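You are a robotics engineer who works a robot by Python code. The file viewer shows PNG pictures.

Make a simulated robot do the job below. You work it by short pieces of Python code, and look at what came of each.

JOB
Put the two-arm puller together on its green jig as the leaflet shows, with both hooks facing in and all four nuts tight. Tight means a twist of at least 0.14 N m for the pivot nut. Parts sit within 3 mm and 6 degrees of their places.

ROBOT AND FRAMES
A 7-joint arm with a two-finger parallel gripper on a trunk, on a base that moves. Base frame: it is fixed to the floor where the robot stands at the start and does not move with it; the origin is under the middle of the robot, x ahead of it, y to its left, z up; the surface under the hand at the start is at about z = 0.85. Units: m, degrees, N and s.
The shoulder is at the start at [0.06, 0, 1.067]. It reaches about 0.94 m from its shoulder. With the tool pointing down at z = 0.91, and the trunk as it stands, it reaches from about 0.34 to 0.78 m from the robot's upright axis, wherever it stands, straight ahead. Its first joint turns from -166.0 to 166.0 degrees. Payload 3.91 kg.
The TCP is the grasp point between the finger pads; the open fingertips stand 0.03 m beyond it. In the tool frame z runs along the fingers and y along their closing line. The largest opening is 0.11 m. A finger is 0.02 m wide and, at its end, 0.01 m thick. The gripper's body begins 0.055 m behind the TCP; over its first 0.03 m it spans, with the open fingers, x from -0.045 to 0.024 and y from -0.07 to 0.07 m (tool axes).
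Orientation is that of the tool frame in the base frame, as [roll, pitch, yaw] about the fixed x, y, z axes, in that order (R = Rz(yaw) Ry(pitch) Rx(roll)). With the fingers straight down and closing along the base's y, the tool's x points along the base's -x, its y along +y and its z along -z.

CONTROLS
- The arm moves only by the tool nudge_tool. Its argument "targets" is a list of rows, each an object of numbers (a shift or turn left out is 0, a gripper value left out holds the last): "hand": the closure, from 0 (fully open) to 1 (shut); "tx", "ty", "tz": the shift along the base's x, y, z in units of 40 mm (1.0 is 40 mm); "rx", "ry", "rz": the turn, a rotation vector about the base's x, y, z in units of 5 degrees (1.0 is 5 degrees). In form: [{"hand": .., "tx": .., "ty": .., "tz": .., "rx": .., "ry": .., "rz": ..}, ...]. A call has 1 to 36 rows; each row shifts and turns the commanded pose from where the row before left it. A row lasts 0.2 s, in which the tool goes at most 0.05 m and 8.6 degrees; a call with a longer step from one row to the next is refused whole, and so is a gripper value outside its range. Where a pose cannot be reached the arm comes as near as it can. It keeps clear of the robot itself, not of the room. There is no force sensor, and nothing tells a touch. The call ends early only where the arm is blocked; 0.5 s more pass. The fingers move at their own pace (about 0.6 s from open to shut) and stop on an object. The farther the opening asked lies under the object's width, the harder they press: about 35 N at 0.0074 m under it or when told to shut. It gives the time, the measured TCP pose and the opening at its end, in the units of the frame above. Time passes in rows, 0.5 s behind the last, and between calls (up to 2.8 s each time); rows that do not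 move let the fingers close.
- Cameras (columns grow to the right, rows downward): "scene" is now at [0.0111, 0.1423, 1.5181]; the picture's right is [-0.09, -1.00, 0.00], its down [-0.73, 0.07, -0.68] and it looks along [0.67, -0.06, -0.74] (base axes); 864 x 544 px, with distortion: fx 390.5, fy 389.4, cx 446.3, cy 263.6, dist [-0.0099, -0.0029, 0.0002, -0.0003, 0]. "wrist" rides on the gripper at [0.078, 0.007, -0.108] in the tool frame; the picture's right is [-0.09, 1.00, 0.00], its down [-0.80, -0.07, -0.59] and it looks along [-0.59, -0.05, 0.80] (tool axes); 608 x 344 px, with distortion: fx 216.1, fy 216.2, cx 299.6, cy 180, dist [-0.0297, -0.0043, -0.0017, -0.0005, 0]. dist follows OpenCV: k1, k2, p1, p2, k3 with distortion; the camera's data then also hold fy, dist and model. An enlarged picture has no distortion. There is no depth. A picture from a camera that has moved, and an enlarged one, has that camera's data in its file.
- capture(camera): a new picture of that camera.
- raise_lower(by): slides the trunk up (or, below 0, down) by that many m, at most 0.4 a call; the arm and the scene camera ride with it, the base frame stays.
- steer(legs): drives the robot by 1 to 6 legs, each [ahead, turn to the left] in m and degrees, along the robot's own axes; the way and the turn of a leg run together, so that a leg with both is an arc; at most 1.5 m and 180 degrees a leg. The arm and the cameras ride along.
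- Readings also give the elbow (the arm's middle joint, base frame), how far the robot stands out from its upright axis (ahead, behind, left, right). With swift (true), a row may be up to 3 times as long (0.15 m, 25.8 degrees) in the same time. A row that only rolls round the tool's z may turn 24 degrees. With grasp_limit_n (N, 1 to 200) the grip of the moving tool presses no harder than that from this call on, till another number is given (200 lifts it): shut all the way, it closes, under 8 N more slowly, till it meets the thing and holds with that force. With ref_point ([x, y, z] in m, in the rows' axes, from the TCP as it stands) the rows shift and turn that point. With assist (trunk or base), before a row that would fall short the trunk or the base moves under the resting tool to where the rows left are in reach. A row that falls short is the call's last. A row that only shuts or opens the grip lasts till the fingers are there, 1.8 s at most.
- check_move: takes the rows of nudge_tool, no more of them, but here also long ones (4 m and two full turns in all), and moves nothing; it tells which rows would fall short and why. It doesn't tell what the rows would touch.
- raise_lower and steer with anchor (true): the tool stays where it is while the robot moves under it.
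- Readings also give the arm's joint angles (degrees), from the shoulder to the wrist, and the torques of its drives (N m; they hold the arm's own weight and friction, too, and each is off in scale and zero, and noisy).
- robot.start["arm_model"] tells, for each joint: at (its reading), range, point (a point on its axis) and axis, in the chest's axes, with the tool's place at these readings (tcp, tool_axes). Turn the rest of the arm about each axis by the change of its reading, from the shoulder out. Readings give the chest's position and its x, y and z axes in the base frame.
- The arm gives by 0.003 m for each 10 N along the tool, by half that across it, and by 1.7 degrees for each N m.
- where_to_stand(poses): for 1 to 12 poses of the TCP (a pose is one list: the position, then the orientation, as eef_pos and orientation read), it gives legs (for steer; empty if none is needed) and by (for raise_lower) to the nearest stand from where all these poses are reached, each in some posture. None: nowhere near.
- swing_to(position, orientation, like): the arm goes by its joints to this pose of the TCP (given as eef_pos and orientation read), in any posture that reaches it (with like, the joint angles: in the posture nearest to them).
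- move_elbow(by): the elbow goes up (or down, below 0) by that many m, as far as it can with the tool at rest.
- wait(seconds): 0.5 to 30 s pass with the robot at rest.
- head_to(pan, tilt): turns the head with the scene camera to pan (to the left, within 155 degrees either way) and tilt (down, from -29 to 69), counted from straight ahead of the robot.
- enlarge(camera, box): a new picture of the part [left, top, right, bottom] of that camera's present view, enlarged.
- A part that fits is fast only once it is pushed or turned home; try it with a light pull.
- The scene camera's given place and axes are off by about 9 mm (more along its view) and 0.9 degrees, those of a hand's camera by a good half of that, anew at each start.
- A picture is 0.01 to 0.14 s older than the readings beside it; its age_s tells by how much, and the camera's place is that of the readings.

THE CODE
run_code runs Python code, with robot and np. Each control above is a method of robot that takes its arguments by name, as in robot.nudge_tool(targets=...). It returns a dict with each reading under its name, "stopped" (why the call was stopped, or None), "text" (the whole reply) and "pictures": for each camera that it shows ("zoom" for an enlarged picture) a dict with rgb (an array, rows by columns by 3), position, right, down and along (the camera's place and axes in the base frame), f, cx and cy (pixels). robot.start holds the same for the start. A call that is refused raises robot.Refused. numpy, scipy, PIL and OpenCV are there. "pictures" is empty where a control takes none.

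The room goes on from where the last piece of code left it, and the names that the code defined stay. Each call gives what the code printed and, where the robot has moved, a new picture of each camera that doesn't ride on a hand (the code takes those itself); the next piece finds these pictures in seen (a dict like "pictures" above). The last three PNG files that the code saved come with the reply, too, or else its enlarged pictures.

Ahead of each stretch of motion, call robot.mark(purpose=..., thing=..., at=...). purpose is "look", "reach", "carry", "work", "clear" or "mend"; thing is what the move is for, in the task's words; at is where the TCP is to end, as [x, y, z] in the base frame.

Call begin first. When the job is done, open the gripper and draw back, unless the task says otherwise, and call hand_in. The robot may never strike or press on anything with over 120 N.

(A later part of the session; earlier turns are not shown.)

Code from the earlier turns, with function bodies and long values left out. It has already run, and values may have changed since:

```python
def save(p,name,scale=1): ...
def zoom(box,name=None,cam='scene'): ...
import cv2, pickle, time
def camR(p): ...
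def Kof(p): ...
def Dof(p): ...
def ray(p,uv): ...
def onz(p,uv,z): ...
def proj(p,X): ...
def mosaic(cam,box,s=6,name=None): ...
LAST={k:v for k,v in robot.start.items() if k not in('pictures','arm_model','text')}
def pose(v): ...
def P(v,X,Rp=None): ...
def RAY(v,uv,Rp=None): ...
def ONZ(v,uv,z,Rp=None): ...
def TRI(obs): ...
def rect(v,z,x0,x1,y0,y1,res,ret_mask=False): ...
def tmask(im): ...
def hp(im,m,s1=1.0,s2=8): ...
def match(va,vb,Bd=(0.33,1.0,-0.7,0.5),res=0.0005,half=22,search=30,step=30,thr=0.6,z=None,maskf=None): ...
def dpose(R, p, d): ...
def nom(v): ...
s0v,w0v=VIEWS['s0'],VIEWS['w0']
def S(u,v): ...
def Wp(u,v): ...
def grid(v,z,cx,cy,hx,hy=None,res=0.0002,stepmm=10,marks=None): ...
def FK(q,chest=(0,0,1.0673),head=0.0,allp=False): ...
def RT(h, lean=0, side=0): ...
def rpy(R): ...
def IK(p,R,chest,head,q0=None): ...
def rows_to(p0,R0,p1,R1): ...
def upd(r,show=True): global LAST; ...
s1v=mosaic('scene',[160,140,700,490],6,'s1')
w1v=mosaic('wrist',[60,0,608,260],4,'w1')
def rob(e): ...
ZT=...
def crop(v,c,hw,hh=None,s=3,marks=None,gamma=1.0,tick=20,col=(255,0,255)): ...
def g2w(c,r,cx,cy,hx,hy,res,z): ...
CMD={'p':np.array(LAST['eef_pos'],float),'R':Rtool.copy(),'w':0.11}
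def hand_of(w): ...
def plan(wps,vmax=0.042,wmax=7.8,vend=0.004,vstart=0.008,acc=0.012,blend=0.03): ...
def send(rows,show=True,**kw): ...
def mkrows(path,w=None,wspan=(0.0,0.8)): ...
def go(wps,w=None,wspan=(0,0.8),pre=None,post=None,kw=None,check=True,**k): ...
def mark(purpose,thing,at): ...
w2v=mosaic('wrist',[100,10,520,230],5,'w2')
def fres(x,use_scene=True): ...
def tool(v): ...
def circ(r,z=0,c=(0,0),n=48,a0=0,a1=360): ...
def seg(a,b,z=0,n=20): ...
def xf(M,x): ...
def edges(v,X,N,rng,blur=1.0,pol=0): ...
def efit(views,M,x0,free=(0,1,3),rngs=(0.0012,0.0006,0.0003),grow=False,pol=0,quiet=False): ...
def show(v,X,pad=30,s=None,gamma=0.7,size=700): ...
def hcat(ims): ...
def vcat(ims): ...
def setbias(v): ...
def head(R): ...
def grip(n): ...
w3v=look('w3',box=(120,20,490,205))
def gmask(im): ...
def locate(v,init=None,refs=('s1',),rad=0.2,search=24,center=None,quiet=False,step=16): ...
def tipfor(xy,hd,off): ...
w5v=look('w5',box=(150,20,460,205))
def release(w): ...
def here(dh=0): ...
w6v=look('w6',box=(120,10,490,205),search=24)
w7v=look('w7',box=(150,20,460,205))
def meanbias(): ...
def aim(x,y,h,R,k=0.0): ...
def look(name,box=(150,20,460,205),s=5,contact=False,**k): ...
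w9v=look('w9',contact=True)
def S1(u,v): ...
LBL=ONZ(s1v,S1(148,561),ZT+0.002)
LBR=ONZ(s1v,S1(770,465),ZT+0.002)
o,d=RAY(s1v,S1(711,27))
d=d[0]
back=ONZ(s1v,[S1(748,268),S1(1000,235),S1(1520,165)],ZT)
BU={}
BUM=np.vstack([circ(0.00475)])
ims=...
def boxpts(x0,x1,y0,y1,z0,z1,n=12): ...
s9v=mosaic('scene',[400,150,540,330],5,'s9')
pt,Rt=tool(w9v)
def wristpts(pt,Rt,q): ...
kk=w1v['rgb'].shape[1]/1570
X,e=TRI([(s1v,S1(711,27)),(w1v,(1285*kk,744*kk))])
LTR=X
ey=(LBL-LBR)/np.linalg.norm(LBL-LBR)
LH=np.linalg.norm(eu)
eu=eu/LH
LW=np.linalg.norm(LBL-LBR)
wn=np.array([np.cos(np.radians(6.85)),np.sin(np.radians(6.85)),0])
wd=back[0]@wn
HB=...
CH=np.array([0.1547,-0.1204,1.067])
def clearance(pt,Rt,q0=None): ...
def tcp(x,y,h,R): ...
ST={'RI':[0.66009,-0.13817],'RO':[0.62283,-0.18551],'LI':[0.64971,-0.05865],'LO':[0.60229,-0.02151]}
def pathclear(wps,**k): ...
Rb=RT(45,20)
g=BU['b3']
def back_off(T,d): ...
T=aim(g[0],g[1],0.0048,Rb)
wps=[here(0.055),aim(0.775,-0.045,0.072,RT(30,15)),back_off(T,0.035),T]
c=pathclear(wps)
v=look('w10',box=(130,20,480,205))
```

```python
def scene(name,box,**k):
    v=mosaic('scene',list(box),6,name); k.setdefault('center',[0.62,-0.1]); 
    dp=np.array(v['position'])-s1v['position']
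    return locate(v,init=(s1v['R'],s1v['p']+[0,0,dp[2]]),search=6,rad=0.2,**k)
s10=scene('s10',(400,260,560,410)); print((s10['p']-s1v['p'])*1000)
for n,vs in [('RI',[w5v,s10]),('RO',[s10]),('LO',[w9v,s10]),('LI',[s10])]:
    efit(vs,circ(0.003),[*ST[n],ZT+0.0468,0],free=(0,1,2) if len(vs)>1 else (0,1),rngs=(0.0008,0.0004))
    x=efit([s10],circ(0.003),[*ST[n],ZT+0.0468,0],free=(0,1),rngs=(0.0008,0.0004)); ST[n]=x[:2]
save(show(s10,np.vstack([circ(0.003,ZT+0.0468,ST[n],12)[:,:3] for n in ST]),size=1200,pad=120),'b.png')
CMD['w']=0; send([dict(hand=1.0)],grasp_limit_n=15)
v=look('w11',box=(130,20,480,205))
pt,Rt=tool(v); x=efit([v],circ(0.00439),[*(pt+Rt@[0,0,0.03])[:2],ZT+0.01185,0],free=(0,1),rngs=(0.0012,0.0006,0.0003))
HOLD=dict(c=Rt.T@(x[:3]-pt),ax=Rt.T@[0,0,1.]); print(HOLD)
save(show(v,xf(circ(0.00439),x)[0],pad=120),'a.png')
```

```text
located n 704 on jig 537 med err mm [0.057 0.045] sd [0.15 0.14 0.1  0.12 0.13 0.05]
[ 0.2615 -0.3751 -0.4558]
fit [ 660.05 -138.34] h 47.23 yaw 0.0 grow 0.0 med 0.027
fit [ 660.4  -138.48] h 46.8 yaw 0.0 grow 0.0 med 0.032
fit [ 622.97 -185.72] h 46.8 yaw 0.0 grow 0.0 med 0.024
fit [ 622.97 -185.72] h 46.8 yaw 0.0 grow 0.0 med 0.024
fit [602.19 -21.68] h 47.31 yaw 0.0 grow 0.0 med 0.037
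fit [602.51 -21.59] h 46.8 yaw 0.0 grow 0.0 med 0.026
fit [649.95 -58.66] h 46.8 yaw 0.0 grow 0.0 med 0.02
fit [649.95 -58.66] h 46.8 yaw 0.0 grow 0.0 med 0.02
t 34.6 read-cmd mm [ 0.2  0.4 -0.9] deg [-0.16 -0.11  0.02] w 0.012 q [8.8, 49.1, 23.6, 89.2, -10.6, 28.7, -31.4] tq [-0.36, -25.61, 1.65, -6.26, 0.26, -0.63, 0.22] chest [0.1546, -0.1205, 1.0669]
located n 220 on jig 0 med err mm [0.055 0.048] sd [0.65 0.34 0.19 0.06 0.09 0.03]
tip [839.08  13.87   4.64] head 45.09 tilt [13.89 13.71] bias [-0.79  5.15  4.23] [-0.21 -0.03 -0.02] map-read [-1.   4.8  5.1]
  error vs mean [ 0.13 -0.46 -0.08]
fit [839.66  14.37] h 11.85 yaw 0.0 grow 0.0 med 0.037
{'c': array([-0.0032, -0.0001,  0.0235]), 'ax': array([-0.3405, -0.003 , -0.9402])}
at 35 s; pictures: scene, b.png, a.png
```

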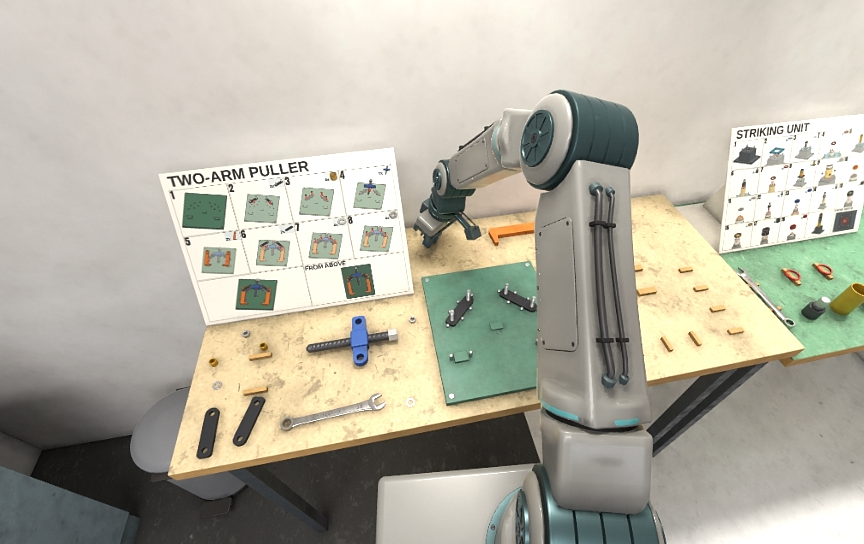

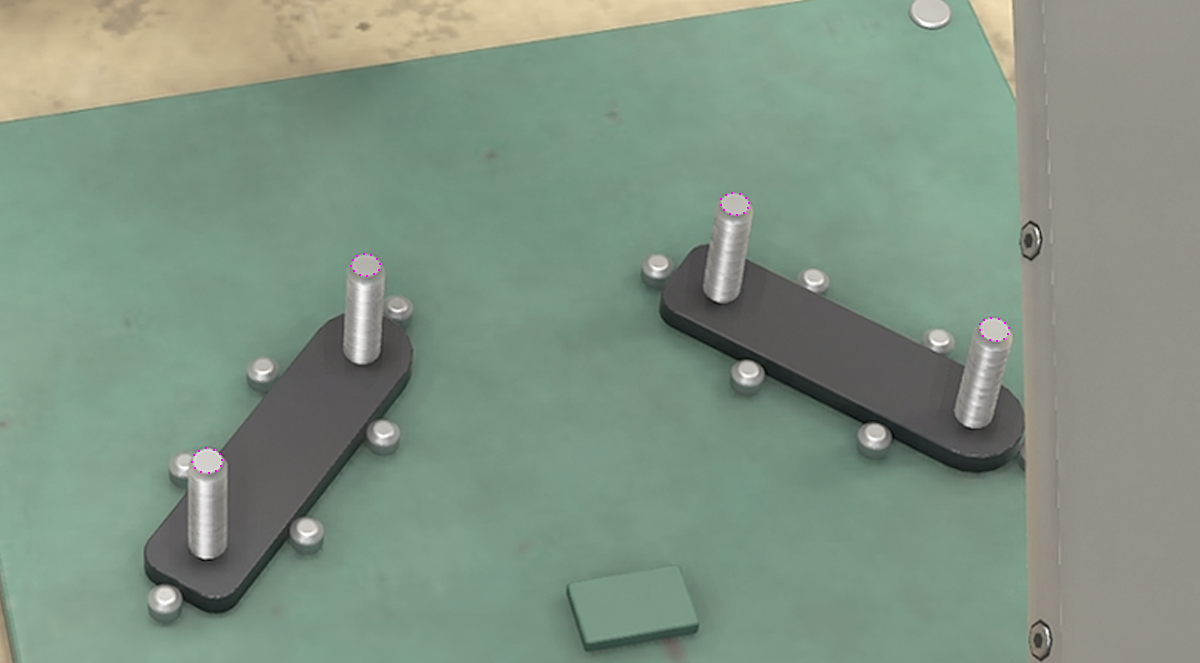

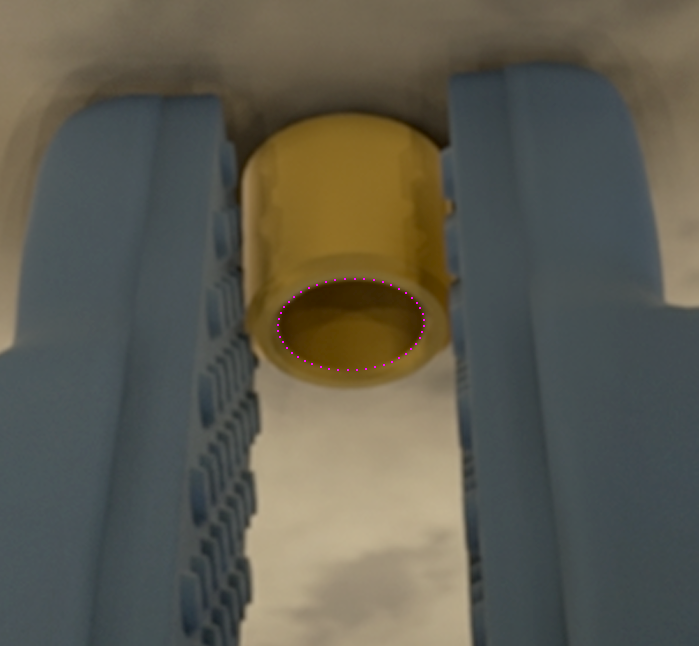

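```python
HS=0.0472
ST={'RI':np.array([0.66005,-0.13834]),'LO':np.array([0.60219,-0.02168]),'RO':np.array([0.62268,-0.18558]),'LI':np.array([0.64963,-0.0586])}
def aimh(xy,h,R,c=None,k=0.0):
    """put the tool point c at map xy, h above the bench"""
    if np.isscalar(R): R=RT(R)
    c=HOLD['c'] if c is None else c
    t=np.array([xy[0],xy[1],ZT+h])+R@(np.array([0,0,0.03])-c)
    return aim(t[0],t[1],t[2]-ZT,R,k)
Rp=RT(65,20)
T=aimh(ST['RO'],HS+0.003+0.01185,Rp)
cur=(CMD['p'],CMD['R'])
wps=[back_off(cur,0.035),aim(0.76,-0.07,0.075,RT(52,20)),aimh(ST['RO'],HS+0.03+0.01185,Rp),T]
c=pathclear(wps); assert c.min()>=12
mark('carry','bush',aimh(ST['RO'],0.018+0.01185,Rp)[0])
r=go(wps,vend=0.002,acc=0.009)
v=look('w12',box=(130,10,480,205)); 
def held_circle(v,r,rngs=(0.0008,0.0004,0.0003),**k):
    pt,Rt=tool(v); c0=pt+Rt@HOLD['c']
    x=efit([v],circ(r),[*c0,0],free=(0,1),rngs=rngs,**k); print('held point in tool',(Rt.T@(x[:3]-pt)*1000).round(2),'was',(HOLD['c']*1000).round(2)); return x
x=held_circle(v,0.00439); print('off stud',(x[:2]-ST['RO'])*1000)
save(show(v,np.vstack([xf(circ(0.00439),x)[0],circ(0.003,ZT+HS,ST['RO'])[:,:3],circ(0.004,ZT+0.018,ST['RO'])[:,:3]]),pad=120,size=900),'a.png')
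```

```text
clearance leaflet/wall mm [16 20] rows 12
t 37.5 read-cmd mm [-2.3  1.  -0. ] deg [-0.2   0.18 -0.15] w 0.0119 q [61.7, 31.8, 48.6, 124.9, -7.0, 30.4, -76.7] tq [-0.65, -16.24, 1.69, -5.33, 0.31, -0.29, 0.25] chest [0.1546, -0.1206, 1.067]
located n 723 on jig 495 med err mm [0.064 0.056] sd [0.12 0.1  0.05 0.03 0.03 0.01]
tip [ 620.84 -186.63   54.73] head 64.88 tilt [ 8.18 17.71] bias [-3.15  4.37  4.41] [-0.09  0.15 -0.21] map-read [-0.8  3.4  4.4]
  error vs mean [-1.39 -0.38 -0.09]
fit [ 621.24 -186.01] h 61.94 yaw 0.0 grow 0.0 med 0.037
held point in tool [-3.14 -0.08 23.47] was [-3.18 -0.08 23.48]
off stud [-1.4436 -0.4323]
at 38 s; pictures: scene, a.png
```

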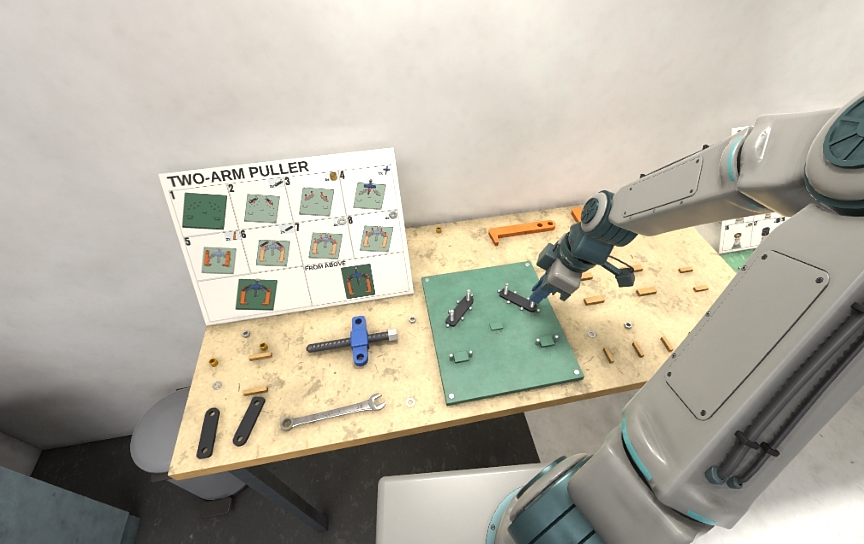

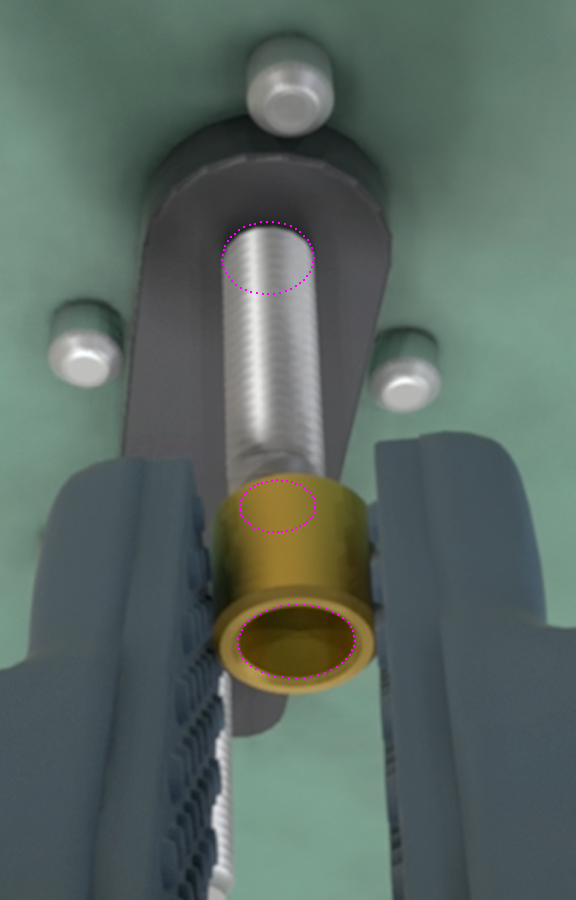

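```python
def fine(wps,**k):
    d=dict(vmax=0.008,vend=0.0015,vstart=0.002,acc=0.002,blend=0.002,check=False); d.update(k); return go(wps,**d)
fine([aimh(ST['RO'],HS+0.0008+0.01185,Rp,k=0.8)])
v=look('w13',box=(130,10,480,205)); x=held_circle(v,0.00439); print('off stud',(x[:2]-ST['RO'])*1000)
```

```text
t 38.2 read-cmd mm [ 1.1  0.6 -1. ] deg [-0.19  0.38 -0.22] w 0.0119 q [60.9, 32.2, 48.1, 124.6, -7.3, 30.2, -76.3] tq [-0.38, -16.93, 1.22, -5.03, 0.31, -0.37, 0.21] chest [0.1547, -0.1206, 1.067]
located n 724 on jig 498 med err mm [0.058 0.059] sd [0.12 0.1  0.05 0.03 0.03 0.01]
tip [ 623.49 -185.67   52.25] head 64.87 tilt [ 8.15 17.69] bias [-1.64  5.04  4.05] [-0.14  0.31 -0.31] map-read [-2.8  4.5  5. ]
  error vs mean [ 0.26  0.33 -0.43]
fit [ 623.88 -185.04] h 59.46 yaw 0.0 grow 0.0 med 0.041
held point in tool [-3.14 -0.08 23.47] was [-3.18 -0.08 23.48]
off stud [1.2023 0.5354]
at 38 s; pictures: scene, 372_zoom.png, 373_zoom.png, 374_zoom.png
```

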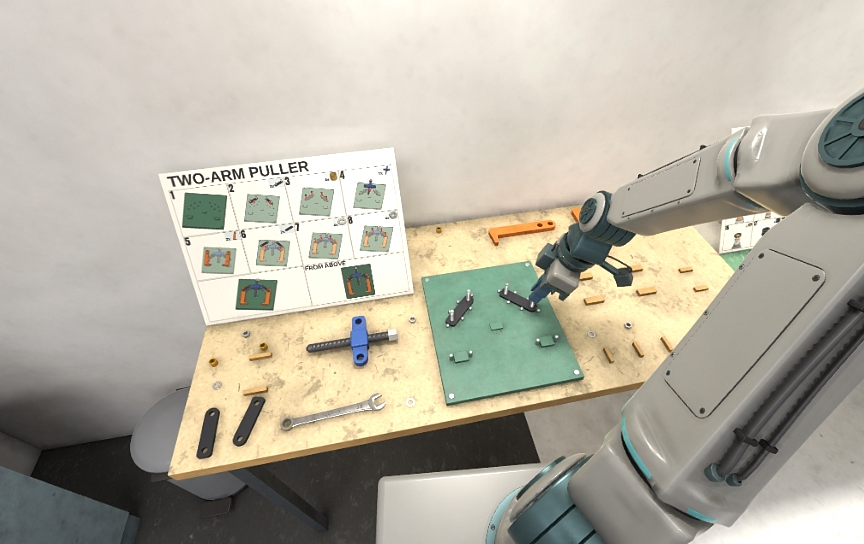

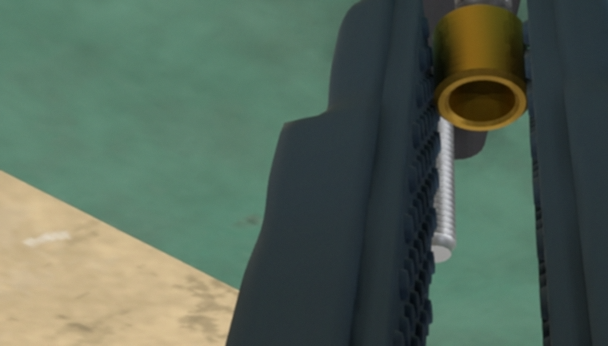

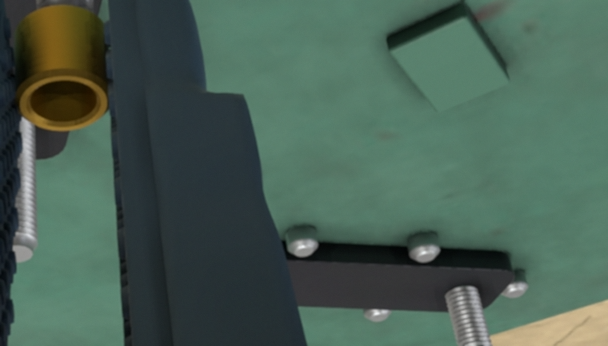

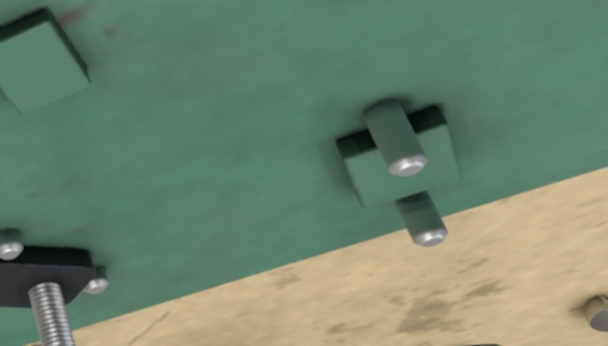

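```python
fine([aimh(ST['RO'],HS+0.0006+0.01185,Rp,k=0.2),aimh(ST['RO'],HS-0.005+0.01185,Rp,k=0.2)],vmax=0.002,vstart=0.001,acc=0.0007,blend=0.0005)
v=look('w14',box=(130,10,480,205),contact=True); x=held_circle(v,0.00439); print('off stud',(x[:2]-ST['RO'])*1000)
save(show(v,np.vstack([xf(circ(0.00439),x)[0],circ(0.003,ZT+HS,ST['RO'])[:,:3],circ(0.004,ZT+0.018,ST['RO'])[:,:3]]),pad=120,size=700),'a.png')
```

```text
t 39.4 read-cmd mm [-0.1  1.7  1.2] deg [-0.18  0.36 -0.19] w 0.0119 q [60.7, 32.8, 47.5, 124.9, -7.7, 29.5, -76.3] tq [-0.63, -16.29, 1.65, -4.78, 0.27, -0.25, 0.16] chest [0.1546, -0.1206, 1.067]
located n 695 on jig 486 med err mm [0.054 0.054] sd [0.12 0.1  0.05 0.03 0.03 0.01]
tip [ 622.12 -186.82   47.03] head 64.83 tilt [ 8.16 17.7 ] bias [-1.93  4.25  4.55] [-0.12  0.29 -0.33] map-read [-1.9  2.5  3.3]
  error vs mean [-0.06 -0.49  0.13]
fit [ 622.54 -186.2 ] h 54.24 yaw 0.0 grow 0.0 med 0.033
held point in tool [-3.14 -0.1  23.47] was [-3.18 -0.08 23.48]
off stud [-0.1438 -0.6202]
at 39 s; pictures: scene, a.png
```

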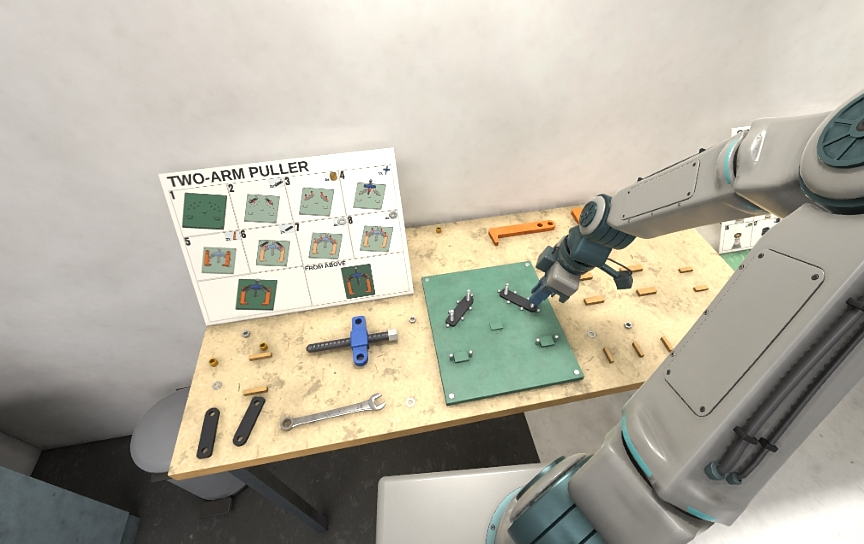

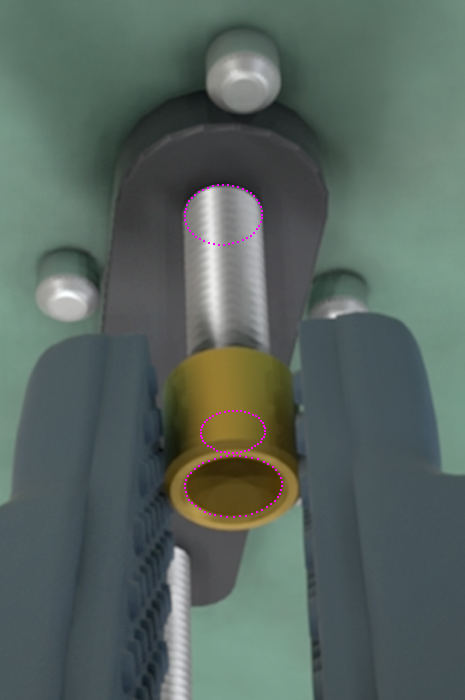

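```python
fine([aimh(ST['RO']+[0,0.0002],0.0183+0.01185,Rp)],vmax=0.009,vstart=0.004,acc=0.003)
v=look('w15',box=(150,20,460,205),contact=True); x=held_circle(v,0.00439)
ims=[show(v,xf(circ(0.00439),x)[0],pad=150,size=500)]
assert abs(x[2]-ZT-0.03)<0.001
Rb=RT(7,20); g=BU['b4']
T=aim(g[0],g[1],0.0049,Rb)
wps=[here(0.052),aim(0.80,-0.06,0.072,RT(15,20)),back_off(T,0.035),T]
c=pathclear(wps); assert c.min()>=12
mark('clear','bush',here(0.05)[0])
send(release(0.029),show=False)
mark('reach','bush',T[0])
r=go(wps,vend=0.002,acc=0.009)
v=look('w16',box=(130,20,480,205)); ims.append(cv2.resize(v['rgb'],None,fx=0.5,fy=0.5,interpolation=cv2.INTER_AREA)); save(hcat(ims),'a.png')
```

```text
t 40.7 read-cmd mm [ 0.5 -0.   0.2] deg [-0.17  0.3  -0.15] w 0.0119 q [58.3, 35.4, 44.6, 125.4, -9.7, 26.2, -75.6] tq [-0.72, -16.82, 1.54, -4.48, 0.32, -0.39, 0.2] chest [0.1546, -0.1207, 1.067]
located n 402 on jig 334 med err mm [0.05  0.059] sd [0.21 0.14 0.07 0.03 0.04 0.02]
tip [ 621.76 -186.5    23.65] head 64.82 tilt [ 8.16 17.74] bias [-2.34  4.29  5.05] [-0.07  0.24 -0.29] map-read [-2.8  4.3  4.8]
  error vs mean [-0.47 -0.45  0.73]
fit [ 622.29 -185.9 ] h 30.86 yaw 0.0 grow 0.0 med 0.022
held point in tool [-3.18 -0.21 23.48] was [-3.18 -0.08 23.48]
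clearance leaflet/wall mm [31 18] rows 15
t 44.8 read-cmd mm [-0.1 -0.4 -1.2] deg [ 0.06 -0.24 -0.18] w 0.0291 q [-6.6, 49.3, 3.2, 83.8, -6.6, 27.0, 7.2] tq [-0.2, -25.58, -0.57, -7.37, 0.14, -0.58, 0.09] chest [0.1546, -0.1205, 1.067]
located n 197 on jig 0 med err mm [0.058 0.05 ] sd [0.57 0.27 0.18 0.05 0.08 0.02]
tip [880.47 -10.9    5.19] head 6.9 tilt [19.64  2.42] bias [-0.79  5.21  4.51] [-0.   -0.15 -0.22] map-read [-0.7  5.6  5.7]
  error vs mean [ 0.07 -0.27  0.25]
at 45 s; pictures: scene, a.png
```

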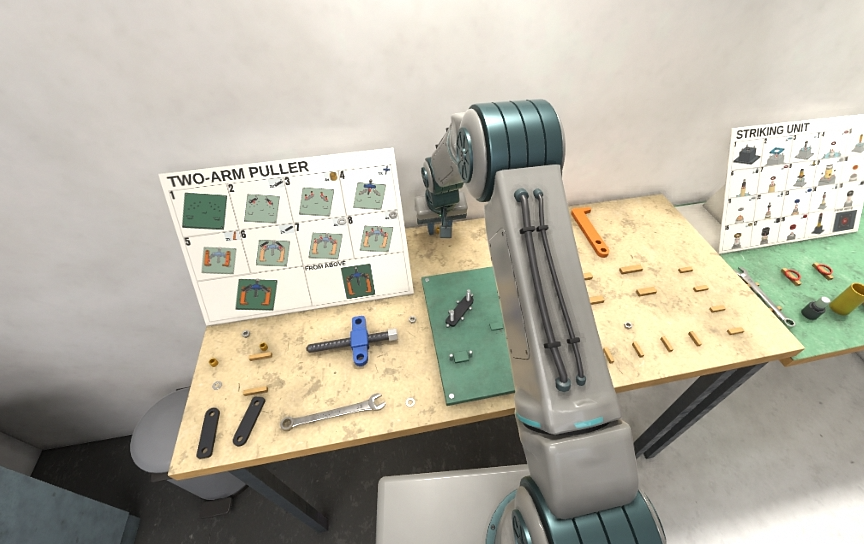

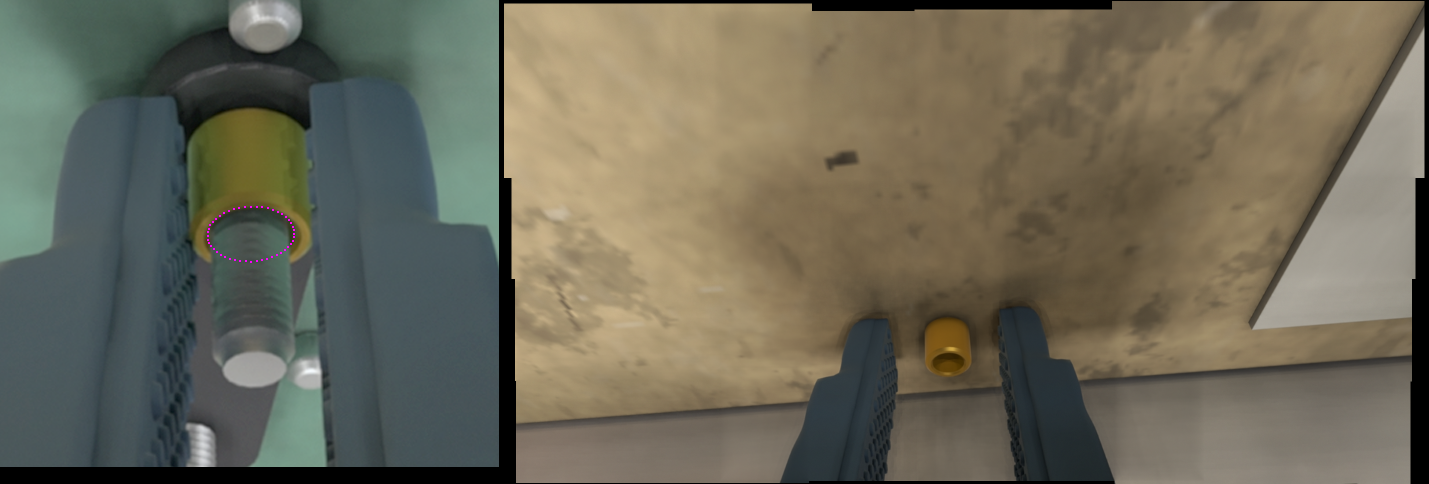

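```python
NV=[17]
def nm():
    NV[0]+=1; return f'w{NV[0]}'
def grip_bush():
    CMD['w']=0; send([dict(hand=1.0)],grasp_limit_n=15)
    v=look(nm(),box=(130,20,480,205))
    pt,Rt=tool(v); x=efit([v],circ(0.00439),[*(pt+Rt@[0,0,0.03])[:2],ZT+0.01185,0],free=(0,1),rngs=(0.0012,0.0006,0.0003))
    HOLD.update(c=Rt.T@(x[:3]-pt),ax=Rt.T@[0,0,1.]); print(HOLD)
    return show(v,xf(circ(0.00439),x)[0],pad=120,size=450)
def over_stud(n,r=0.00439,contact=False):
    v=look(nm(),box=(130,10,480,205),contact=contact); x=held_circle(v,r); print('off stud',((x[:2]-ST[n])*1000).round(2))
    return x,show(v,np.vstack([xf(circ(r),x)[0],circ(0.003,ZT+HS,ST[n])[:,:3],circ(0.004,ZT+0.018,ST[n])[:,:3]]),pad=120,size=600)
im=grip_bush(); assert abs(LAST['width']-0.012)<0.001 and abs(HOLD['c'][1])<0.0005
Rp=RT(60,20)
T=aimh(ST['RI'],HS+0.003+0.01185,Rp)
wps=[back_off(here(),0.035),aim(0.79,-0.065,0.075,RT(25,20)),aimh(ST['RI'],HS+0.025+0.01185,Rp),T]
c=pathclear(wps); assert c.min()>=12
mark('carry','bush',aimh(ST['RI'],0.018+0.01185,Rp)[0])
r=go(wps,vend=0.001,acc=0.006)
x,im2=over_stud('RI'); save(hcat([im,im2]),'a.png')
```

```text
t 46.3 read-cmd mm [ 0.1  0.1 -1.6] deg [-0.04 -0.15 -0.22] w 0.0119 q [-6.7, 49.3, 3.1, 83.7, -6.6, 27.0, 7.2] tq [-0.54, -25.33, -1.53, -7.58, 0.14, -0.56, 0.14] chest [0.1546, -0.1205, 1.067]
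located n 203 on jig 0 med err mm [0.052 0.056] sd [0.57 0.29 0.18 0.05 0.08 0.02]
tip [880.77 -10.42   4.81] head 6.9 tilt [19.6   2.38] bias [-0.47  5.71  4.14] [-0.04 -0.1  -0.22] map-read [-0.6  5.6  5.8]
  error vs mean [ 0.39  0.25 -0.13]
fit [880.6  -10.51] h 11.85 yaw 0.0 grow 0.0 med 0.034
{'c': array([-0.0023, -0.0001,  0.0233]), 'ax': array([-0.3445,  0.0001, -0.9388])}
clearance leaflet/wall mm [30 20] rows 12
t 49.6 read-cmd mm [1.2 0.7 0.4] deg [ 0.03 -0.03  0.07] w 0.0119 q [49.4, 31.8, 43.9, 121.9, -5.4, 27.3, -66.4] tq [-0.65, -16.62, 1.19, -4.86, 0.25, -0.42, 0.14] chest [0.1545, -0.1205, 1.067]
located n 513 on jig 343 med err mm [0.074 0.06 ] sd [0.18 0.15 0.07 0.04 0.04 0.01]
tip [ 659.86 -138.62   55.41] head 60.09 tilt [ 9.85 17.1 ] bias [-1.93  4.41  4.83] [ 0.06 -0.06 -0.05] map-read [-3.1  3.7  4.5]
  error vs mean [-0.24 -0.52  0.37]
fit [ 659.76 -138.88] h 62.45 yaw 0.0 grow 0.0 med 0.059
held point in tool [-2.16 -0.04 23.3 ] was [-2.25 -0.06 23.33]
off stud [-0.29 -0.54]
at 50 s; pictures: scene, a.png
```

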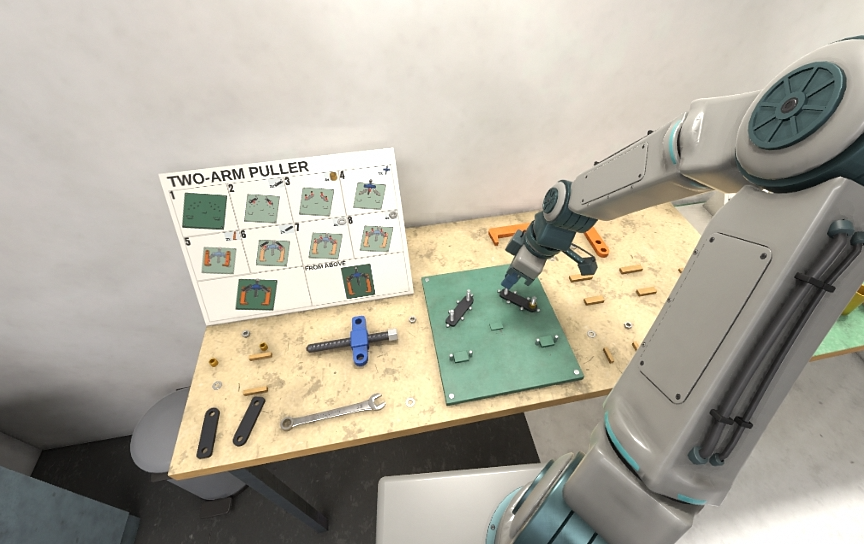

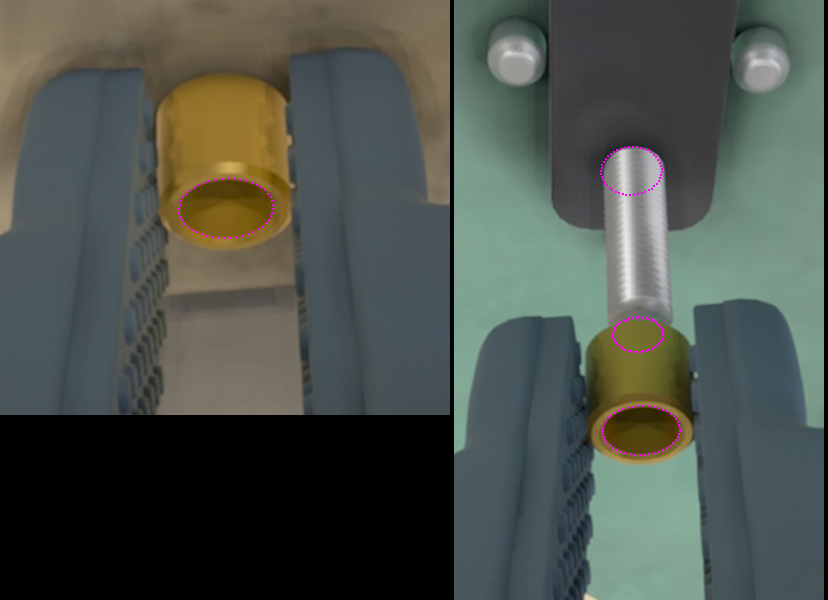

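```python
def slide_on(xy,h_entry,h_end,R,k=0.5,c=None):
    rows=mkrows(plan([aimh(xy,h_entry,R,c,k)],vmax=0.003,vstart=0.002,vend=0.003,acc=0.0005))
    rows+=mkrows(plan([aimh(xy,h_end,R,c,k)],vmax=0.009,vstart=0.005,vend=0.0015,acc=0.003))
    return send(rows)
slide_on(ST['RI']+[-0.0002,0.0001],HS-0.004+0.01185,0.018+0.01185,Rp,k=0.6)
v=look(nm(),contact=True); x=held_circle(v,0.00439)
ims=[show(v,xf(circ(0.00439),x)[0],pad=150,size=500)]
assert abs(x[2]-ZT-0.03)<0.0012 and np.linalg.norm(tool(v)[1].T@(x[:3]-tool(v)[0])-HOLD['c'])<0.0006
Rb=RT(25); g=BU['b1']
T=aim(g[0],g[1],0.002,Rb)
wps=[here(0.058),aim(0.56,0.30,0.075,RT(30,3)),back_off(T,0.04),T]
c=pathclear(wps); assert c.min()>=12
mark('clear','bush',here(0.05)[0])
send(release(0.029),show=False)
mark('reach','bush',T[0])
r=go(wps,vend=0.002,acc=0.009)
v=look(nm(),box=(130,20,480,205)); ims.append(cv2.resize(v['rgb'],None,fx=0.5,fy=0.5,interpolation=cv2.INTER_AREA)); save(hcat(ims),'a.png')
```

```text
t 51.5 read-cmd mm [0.4 0.8 0.5] deg [ 0.1  -0.08  0.12] w 0.0119 q [46.6, 35.4, 40.5, 122.6, -7.7, 22.8, -65.7] tq [0.4, -18.41, 2.25, -4.17, 0.38, -0.26, 0.14] chest [0.1546, -0.1205, 1.067]
located n 260 on jig 175 med err mm [0.055 0.053] sd [0.26 0.22 0.11 0.05 0.05 0.02]
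tip [ 659.24 -138.06   22.89] head 60.05 tilt [ 9.86 17.06] bias [-2.52  4.57  4.62] [ 0.1  -0.11 -0.03] map-read [-2.9  3.8  4.1]
  error vs mean [-0.8  -0.33  0.27]
fit [ 659.24 -138.42] h 29.93 yaw 0.0 grow 0.0 med 0.024
held point in tool [-2.13 -0.18 23.29] was [-2.25 -0.06 23.33]
clearance leaflet/wall mm [ 68 203] rows 20
t 56.7 read-cmd mm [-0.7  0.9 -1.5] deg [-0.27  0.02 -0.03] w 0.0288 q [-49.1, 55.5, 15.8, 70.6, -15.7, 56.1, 42.4] tq [0.36, -27.72, -0.1, -6.57, 0.11, -0.21, 0.17] chest [0.1546, -0.1203, 1.0673]
located n 166 on jig 0 med err mm [0.034 0.025] sd [0.52 0.49 0.32 0.08 0.07 0.05]
tip [548.52 430.02   1.7 ] head 25.14 tilt [-0.04 -0.14] bias [-1.77  7.99  3.98] [-0.19  0.06  0.02] map-read [-1.1  7.1  5.5]
  error vs mean [ 0.37  0.78 -0.3 ]
at 57 s; pictures: scene, a.png
```

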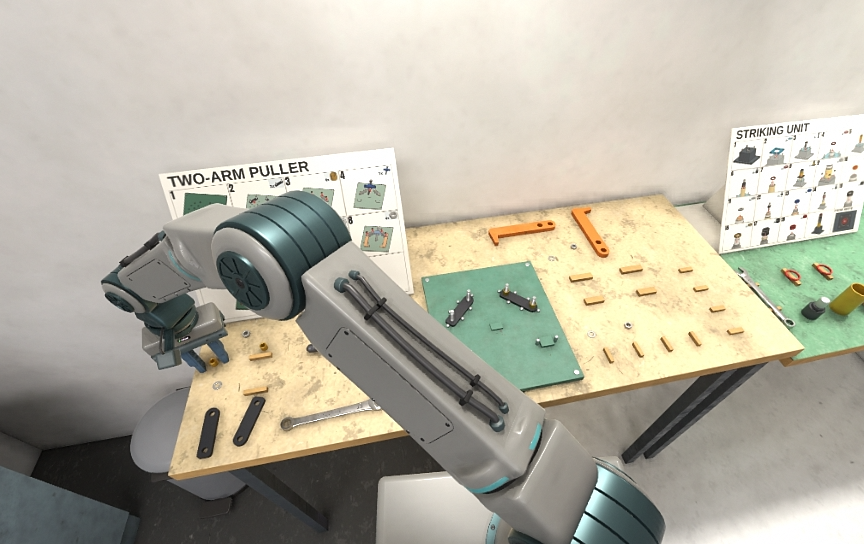

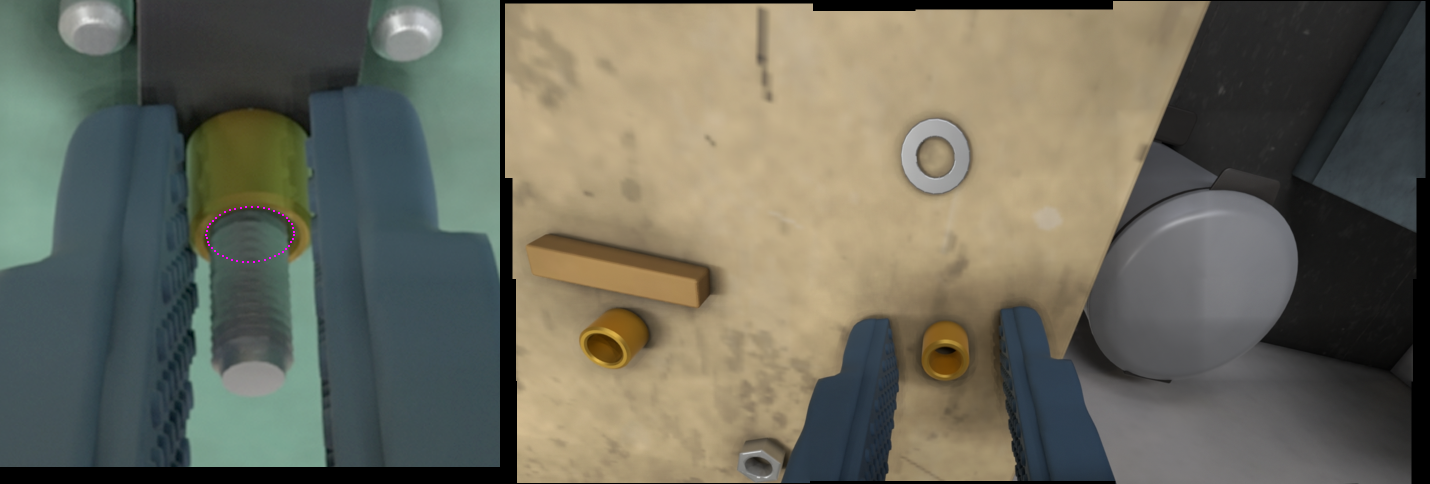

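```python
im=grip_bush(); assert abs(LAST['width']-0.012)<0.001 and abs(HOLD['c'][1])<0.0005
Rp=RT(15)
T=aimh(ST['LI'],HS+0.003+0.01185,Rp)
wps=[here(0.06),aimh(ST['LI'],HS+0.028+0.01185,Rp),T]
c=pathclear(wps); assert c.min()>=12
mark('carry','bush',aimh(ST['LI'],0.018+0.01185,Rp)[0])
r=go(wps,vend=0.001,acc=0.007)
x,im2=over_stud('LI'); save(hcat([im,im2]),'a.png')
```

```text
t 58.1 read-cmd mm [-0.4  1.2 -1. ] deg [0.13 0.1  0.07] w 0.012 q [-49.0, 55.4, 15.8, 70.8, -15.6, 55.8, 42.4] tq [-0.99, -26.51, -0.22, -7.36, 0.1, -0.14, 0.23] chest [0.1546, -0.1203, 1.0673]
located n 170 on jig 0 med err mm [0.042 0.03 ] sd [0.53 0.55 0.36 0.09 0.08 0.05]
tip [548.88 430.4    2.19] head 25.12 tilt [-0.05  0.12] bias [-1.41  8.24  4.47] [ 0.07  0.06 -0.01] map-read [-1.   7.   5.5]
  error vs mean [0.7  0.98 0.21]
fit [548.1  429.97] h 11.85 yaw 0.0 grow 0.0 med 0.016
{'c': array([ 0.0009, -0.    ,  0.0203]), 'ax': array([-0.0002,  0.0023, -1.    ])}
clearance leaflet/wall mm [ 71 210] rows 18
t 62.3 read-cmd mm [-0.5  0.1  0.1] deg [-0.27  0.07  0.19] w 0.012 q [3.1, 26.4, 12.3, 117.0, -9.3, 37.6, 0.5] tq [-0.78, -18.65, -1.21, -5.98, 0.12, -0.29, 0.22] chest [0.1547, -0.1205, 1.0671]
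located n 412 on jig 298 med err mm [0.077 0.063] sd [0.35 0.17 0.08 0.05 0.07 0.02]
tip [650.35 -58.12  52.  ] head 15.32 tilt [-0.05 -0.21] bias [-1.75  5.69  4.09] [-0.26  0.07  0.21] map-read [-1.2  5.6  4. ]
  error vs mean [-0.1   0.32 -0.39]
fit [649.5  -58.34] h 61.66 yaw 0.0 grow 0.0 med 0.01
held point in tool [ 0.9  -0.02 20.34] was [ 0.89 -0.03 20.34]
off stud [-0.13  0.26]
at 62 s; pictures: scene, a.png
```

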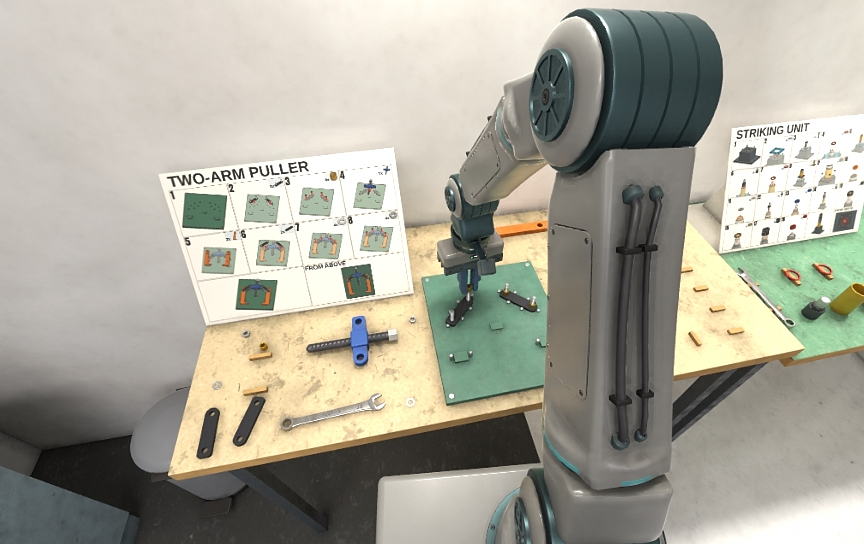

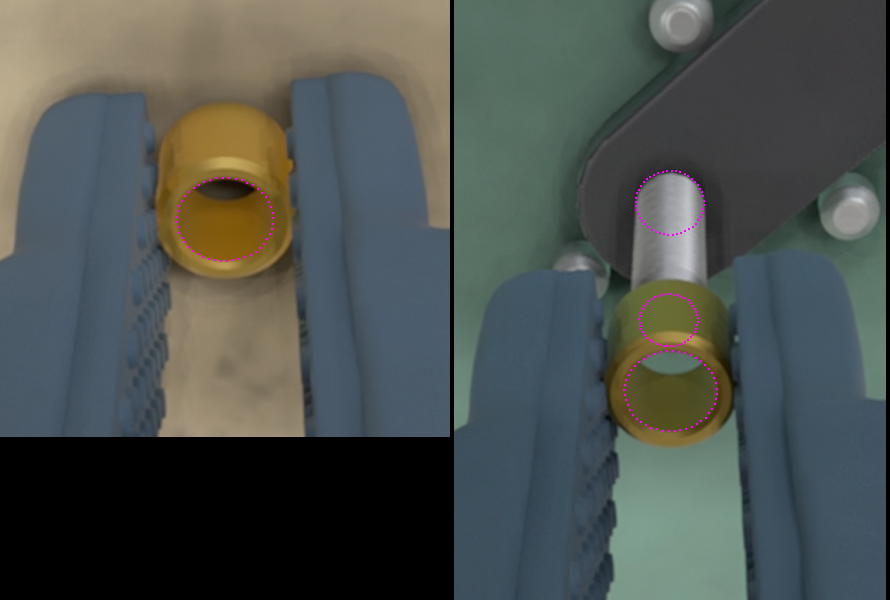

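```python
slide_on(ST['LI'],HS-0.004+0.01185,0.0181+0.01185,Rp,k=0.3)
v=look(nm(),contact=True); x=held_circle(v,0.00439)
ims=[show(v,xf(circ(0.00439),x)[0],pad=150,size=500)]
assert abs(x[2]-ZT-0.03)<0.0012 and np.linalg.norm(tool(v)[1].T@(x[:3]-tool(v)[0])-HOLD['c'])<0.0006
Rb=RT(7); g=BU['b2']
T=aim(g[0]+0.001,g[1],0.002,Rb)
wps=[here(0.052),back_off(T,0.06),T]
c=pathclear(wps); assert c.min()>=12
mark('clear','bush',here(0.05)[0])
send(release(0.029),show=False)
mark('reach','bush',T[0])
r=go(wps,vend=0.002,acc=0.009,blend=0.025)
v=look(nm(),box=(130,20,480,205)); ims.append(cv2.resize(v['rgb'],None,fx=0.5,fy=0.5,interpolation=cv2.INTER_AREA)); save(hcat(ims),'a.png')
```

```text
t 64.3 read-cmd mm [-0.5 -1.4 -1.8] deg [ 0.19  0.02 -0.2 ] w 0.012 q [2.7, 30.0, 11.4, 117.7, -10.0, 33.1, 1.3] tq [0.7, -19.11, -0.93, -5.25, 0.13, -0.28, 0.14] chest [0.1547, -0.1204, 1.0671]
located n 129 on jig 106 med err mm [0.086 0.061] sd [1.08 0.38 0.15 0.09 0.2  0.03]
tip [650.61 -58.72  20.46] head 14.82 tilt [0.05 0.29] bias [-1.58  4.94  4.39] [ 0.17 -0.01 -0.18] map-read [-1.1  6.3  6.2]
  error vs mean [ 0.08 -0.44  0.06]
fit [649.95 -59.11] h 30.12 yaw 0.0 grow 0.0 med 0.038
held point in tool [ 0.72 -0.16 20.34] was [ 0.89 -0.03 20.34]
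clearance leaflet/wall mm [ 65 210] rows 16
t 68.5 read-cmd mm [ 0.8  0.1 -0.5] deg [-0.26 -0.    0.21] w 0.0288 q [-43.0, 47.7, 12.2, 86.2, -12.3, 47.6, 52.8] tq [-0.13, -24.87, -0.23, -6.6, 0.22, -0.24, 0.17] chest [0.1546, -0.1203, 1.0673]
located n 286 on jig 0 med err mm [0.038 0.033] sd [0.33 0.16 0.08 0.03 0.05 0.01]
tip [577.82 342.94   2.  ] head 7.25 tilt [ 0.01 -0.11] bias [-0.51  6.64  4.25] [-0.18  0.02  0.16] map-read [-1.3  6.5  4.8]
  error vs mean [ 1.45 -0.35  0.  ]
at 69 s; pictures: scene, a.png
```

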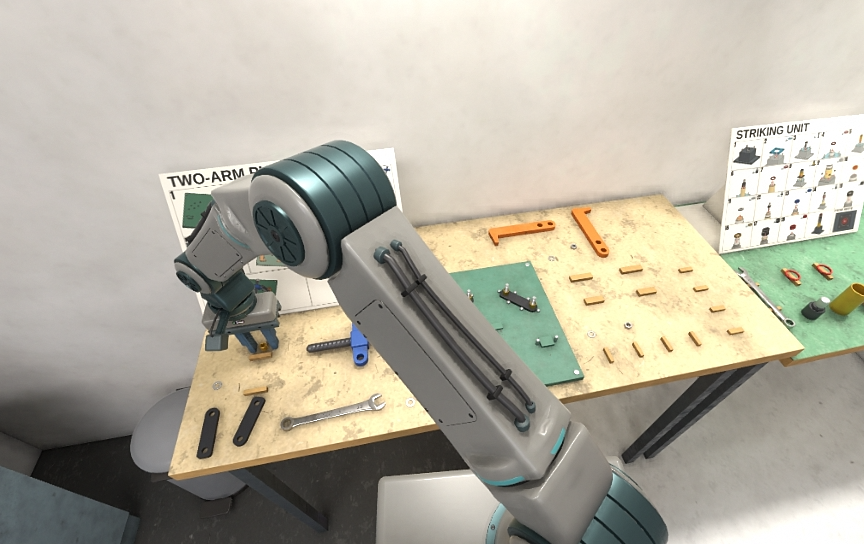

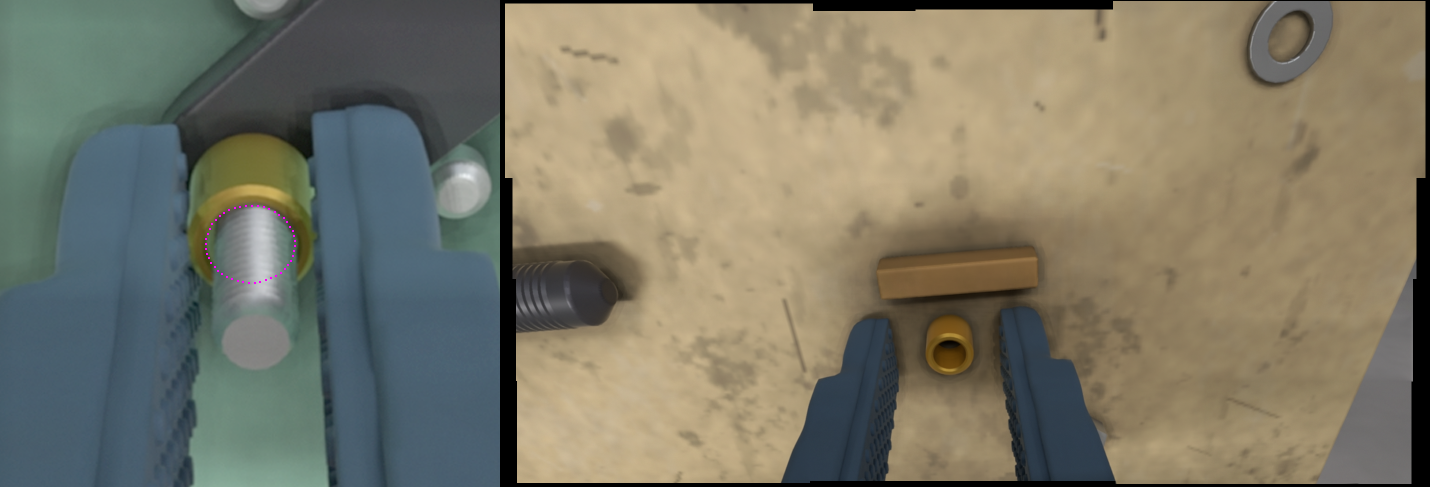

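```python
def grip_ring(xy,r,h,n=15,size=450):
    CMD['w']=0; send([dict(hand=1.0)],grasp_limit_n=n)
    v=look(nm(),box=(130,20,480,205))
    pt,Rt=tool(v); c=Rt.T@(np.array([xy[0],xy[1],ZT+h])-pt); c[1]=0
    x=efit([v],circ(r),[*(pt+Rt@c)[:2],ZT+h,0],free=(0,1),rngs=(0.0008,0.0005,0.0003))
    HOLD.update(c=Rt.T@(x[:3]-pt),ax=Rt.T@[0,0,1.]); print(HOLD['c']*1000)
    return show(v,xf(circ(r),x)[0],pad=120,size=size)
im=grip_ring(BU['b2'],0.00439,0.01185); assert abs(LAST['width']-0.012)<0.001 and abs(HOLD['c'][1])<0.0005
Rp=RT(7)
T=aimh(ST['LO'],HS+0.003+0.01185,Rp)
wps=[here(0.06),aimh(ST['LO'],HS+0.025+0.01185,Rp),T]
mark('carry','bush',aimh(ST['LO'],0.018+0.01185,Rp)[0])
r=go(wps,vend=0.001,acc=0.007)
x,im2=over_stud('LO'); save(hcat([im,im2]),'a.png')
```

```text
t 70.3 read-cmd mm [ 0.4  0.4 -0. ] deg [-0.26  0.   -0.29] w 0.0123 q [-43.1, 47.7, 12.0, 85.9, -12.2, 47.8, 53.2] tq [-0.75, -24.86, -0.53, -6.8, 0.19, -0.28, 0.19] chest [0.1546, -0.1203, 1.0673]
located n 289 on jig 0 med err mm [0.037 0.031] sd [0.34 0.15 0.08 0.03 0.05 0.01]
tip [577.88 343.69   2.18] head 6.76 tilt [-0.01 -0.19] bias [-0.43  7.42  4.43] [-0.25  0.04 -0.33] map-read [-0.8  7.   4.4]
  error vs mean [1.44 0.45 0.17]
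fit [575.39 343.39] h 11.85 yaw 0.0 grow 0.0 med 0.002
[ 2.5124 -0.0324 20.327 ]
t 74.0 read-cmd mm [ 0.8  0.6 -0.4] deg [-0.28  0.   -0.29] w 0.0122 q [-4.7, 22.3, 9.6, 124.1, -6.8, 34.1, 12.9] tq [-0.43, -16.88, -1.5, -5.76, 0.08, -0.24, 0.16] chest [0.1545, -0.1204, 1.0673]
located n 519 on jig 254 med err mm [0.069 0.05 ] sd [0.25 0.15 0.08 0.04 0.05 0.02]
tip [605.25 -21.68  51.61] head 6.79 tilt [-0.01 -0.19] bias [-1.12  5.3   3.7 ] [-0.27  0.03 -0.3 ] map-read [-1.9  4.7  4.1]
  error vs mean [ 0.57 -0.24 -0.76]
fit [602.75 -21.95] h 61.29 yaw 0.0 grow 0.0 med 0.005
held point in tool [ 2.52 -0.   20.33] was [ 2.51 -0.03 20.33]
off stud [ 0.56 -0.27]
at 74 s; pictures: scene, a.png
```

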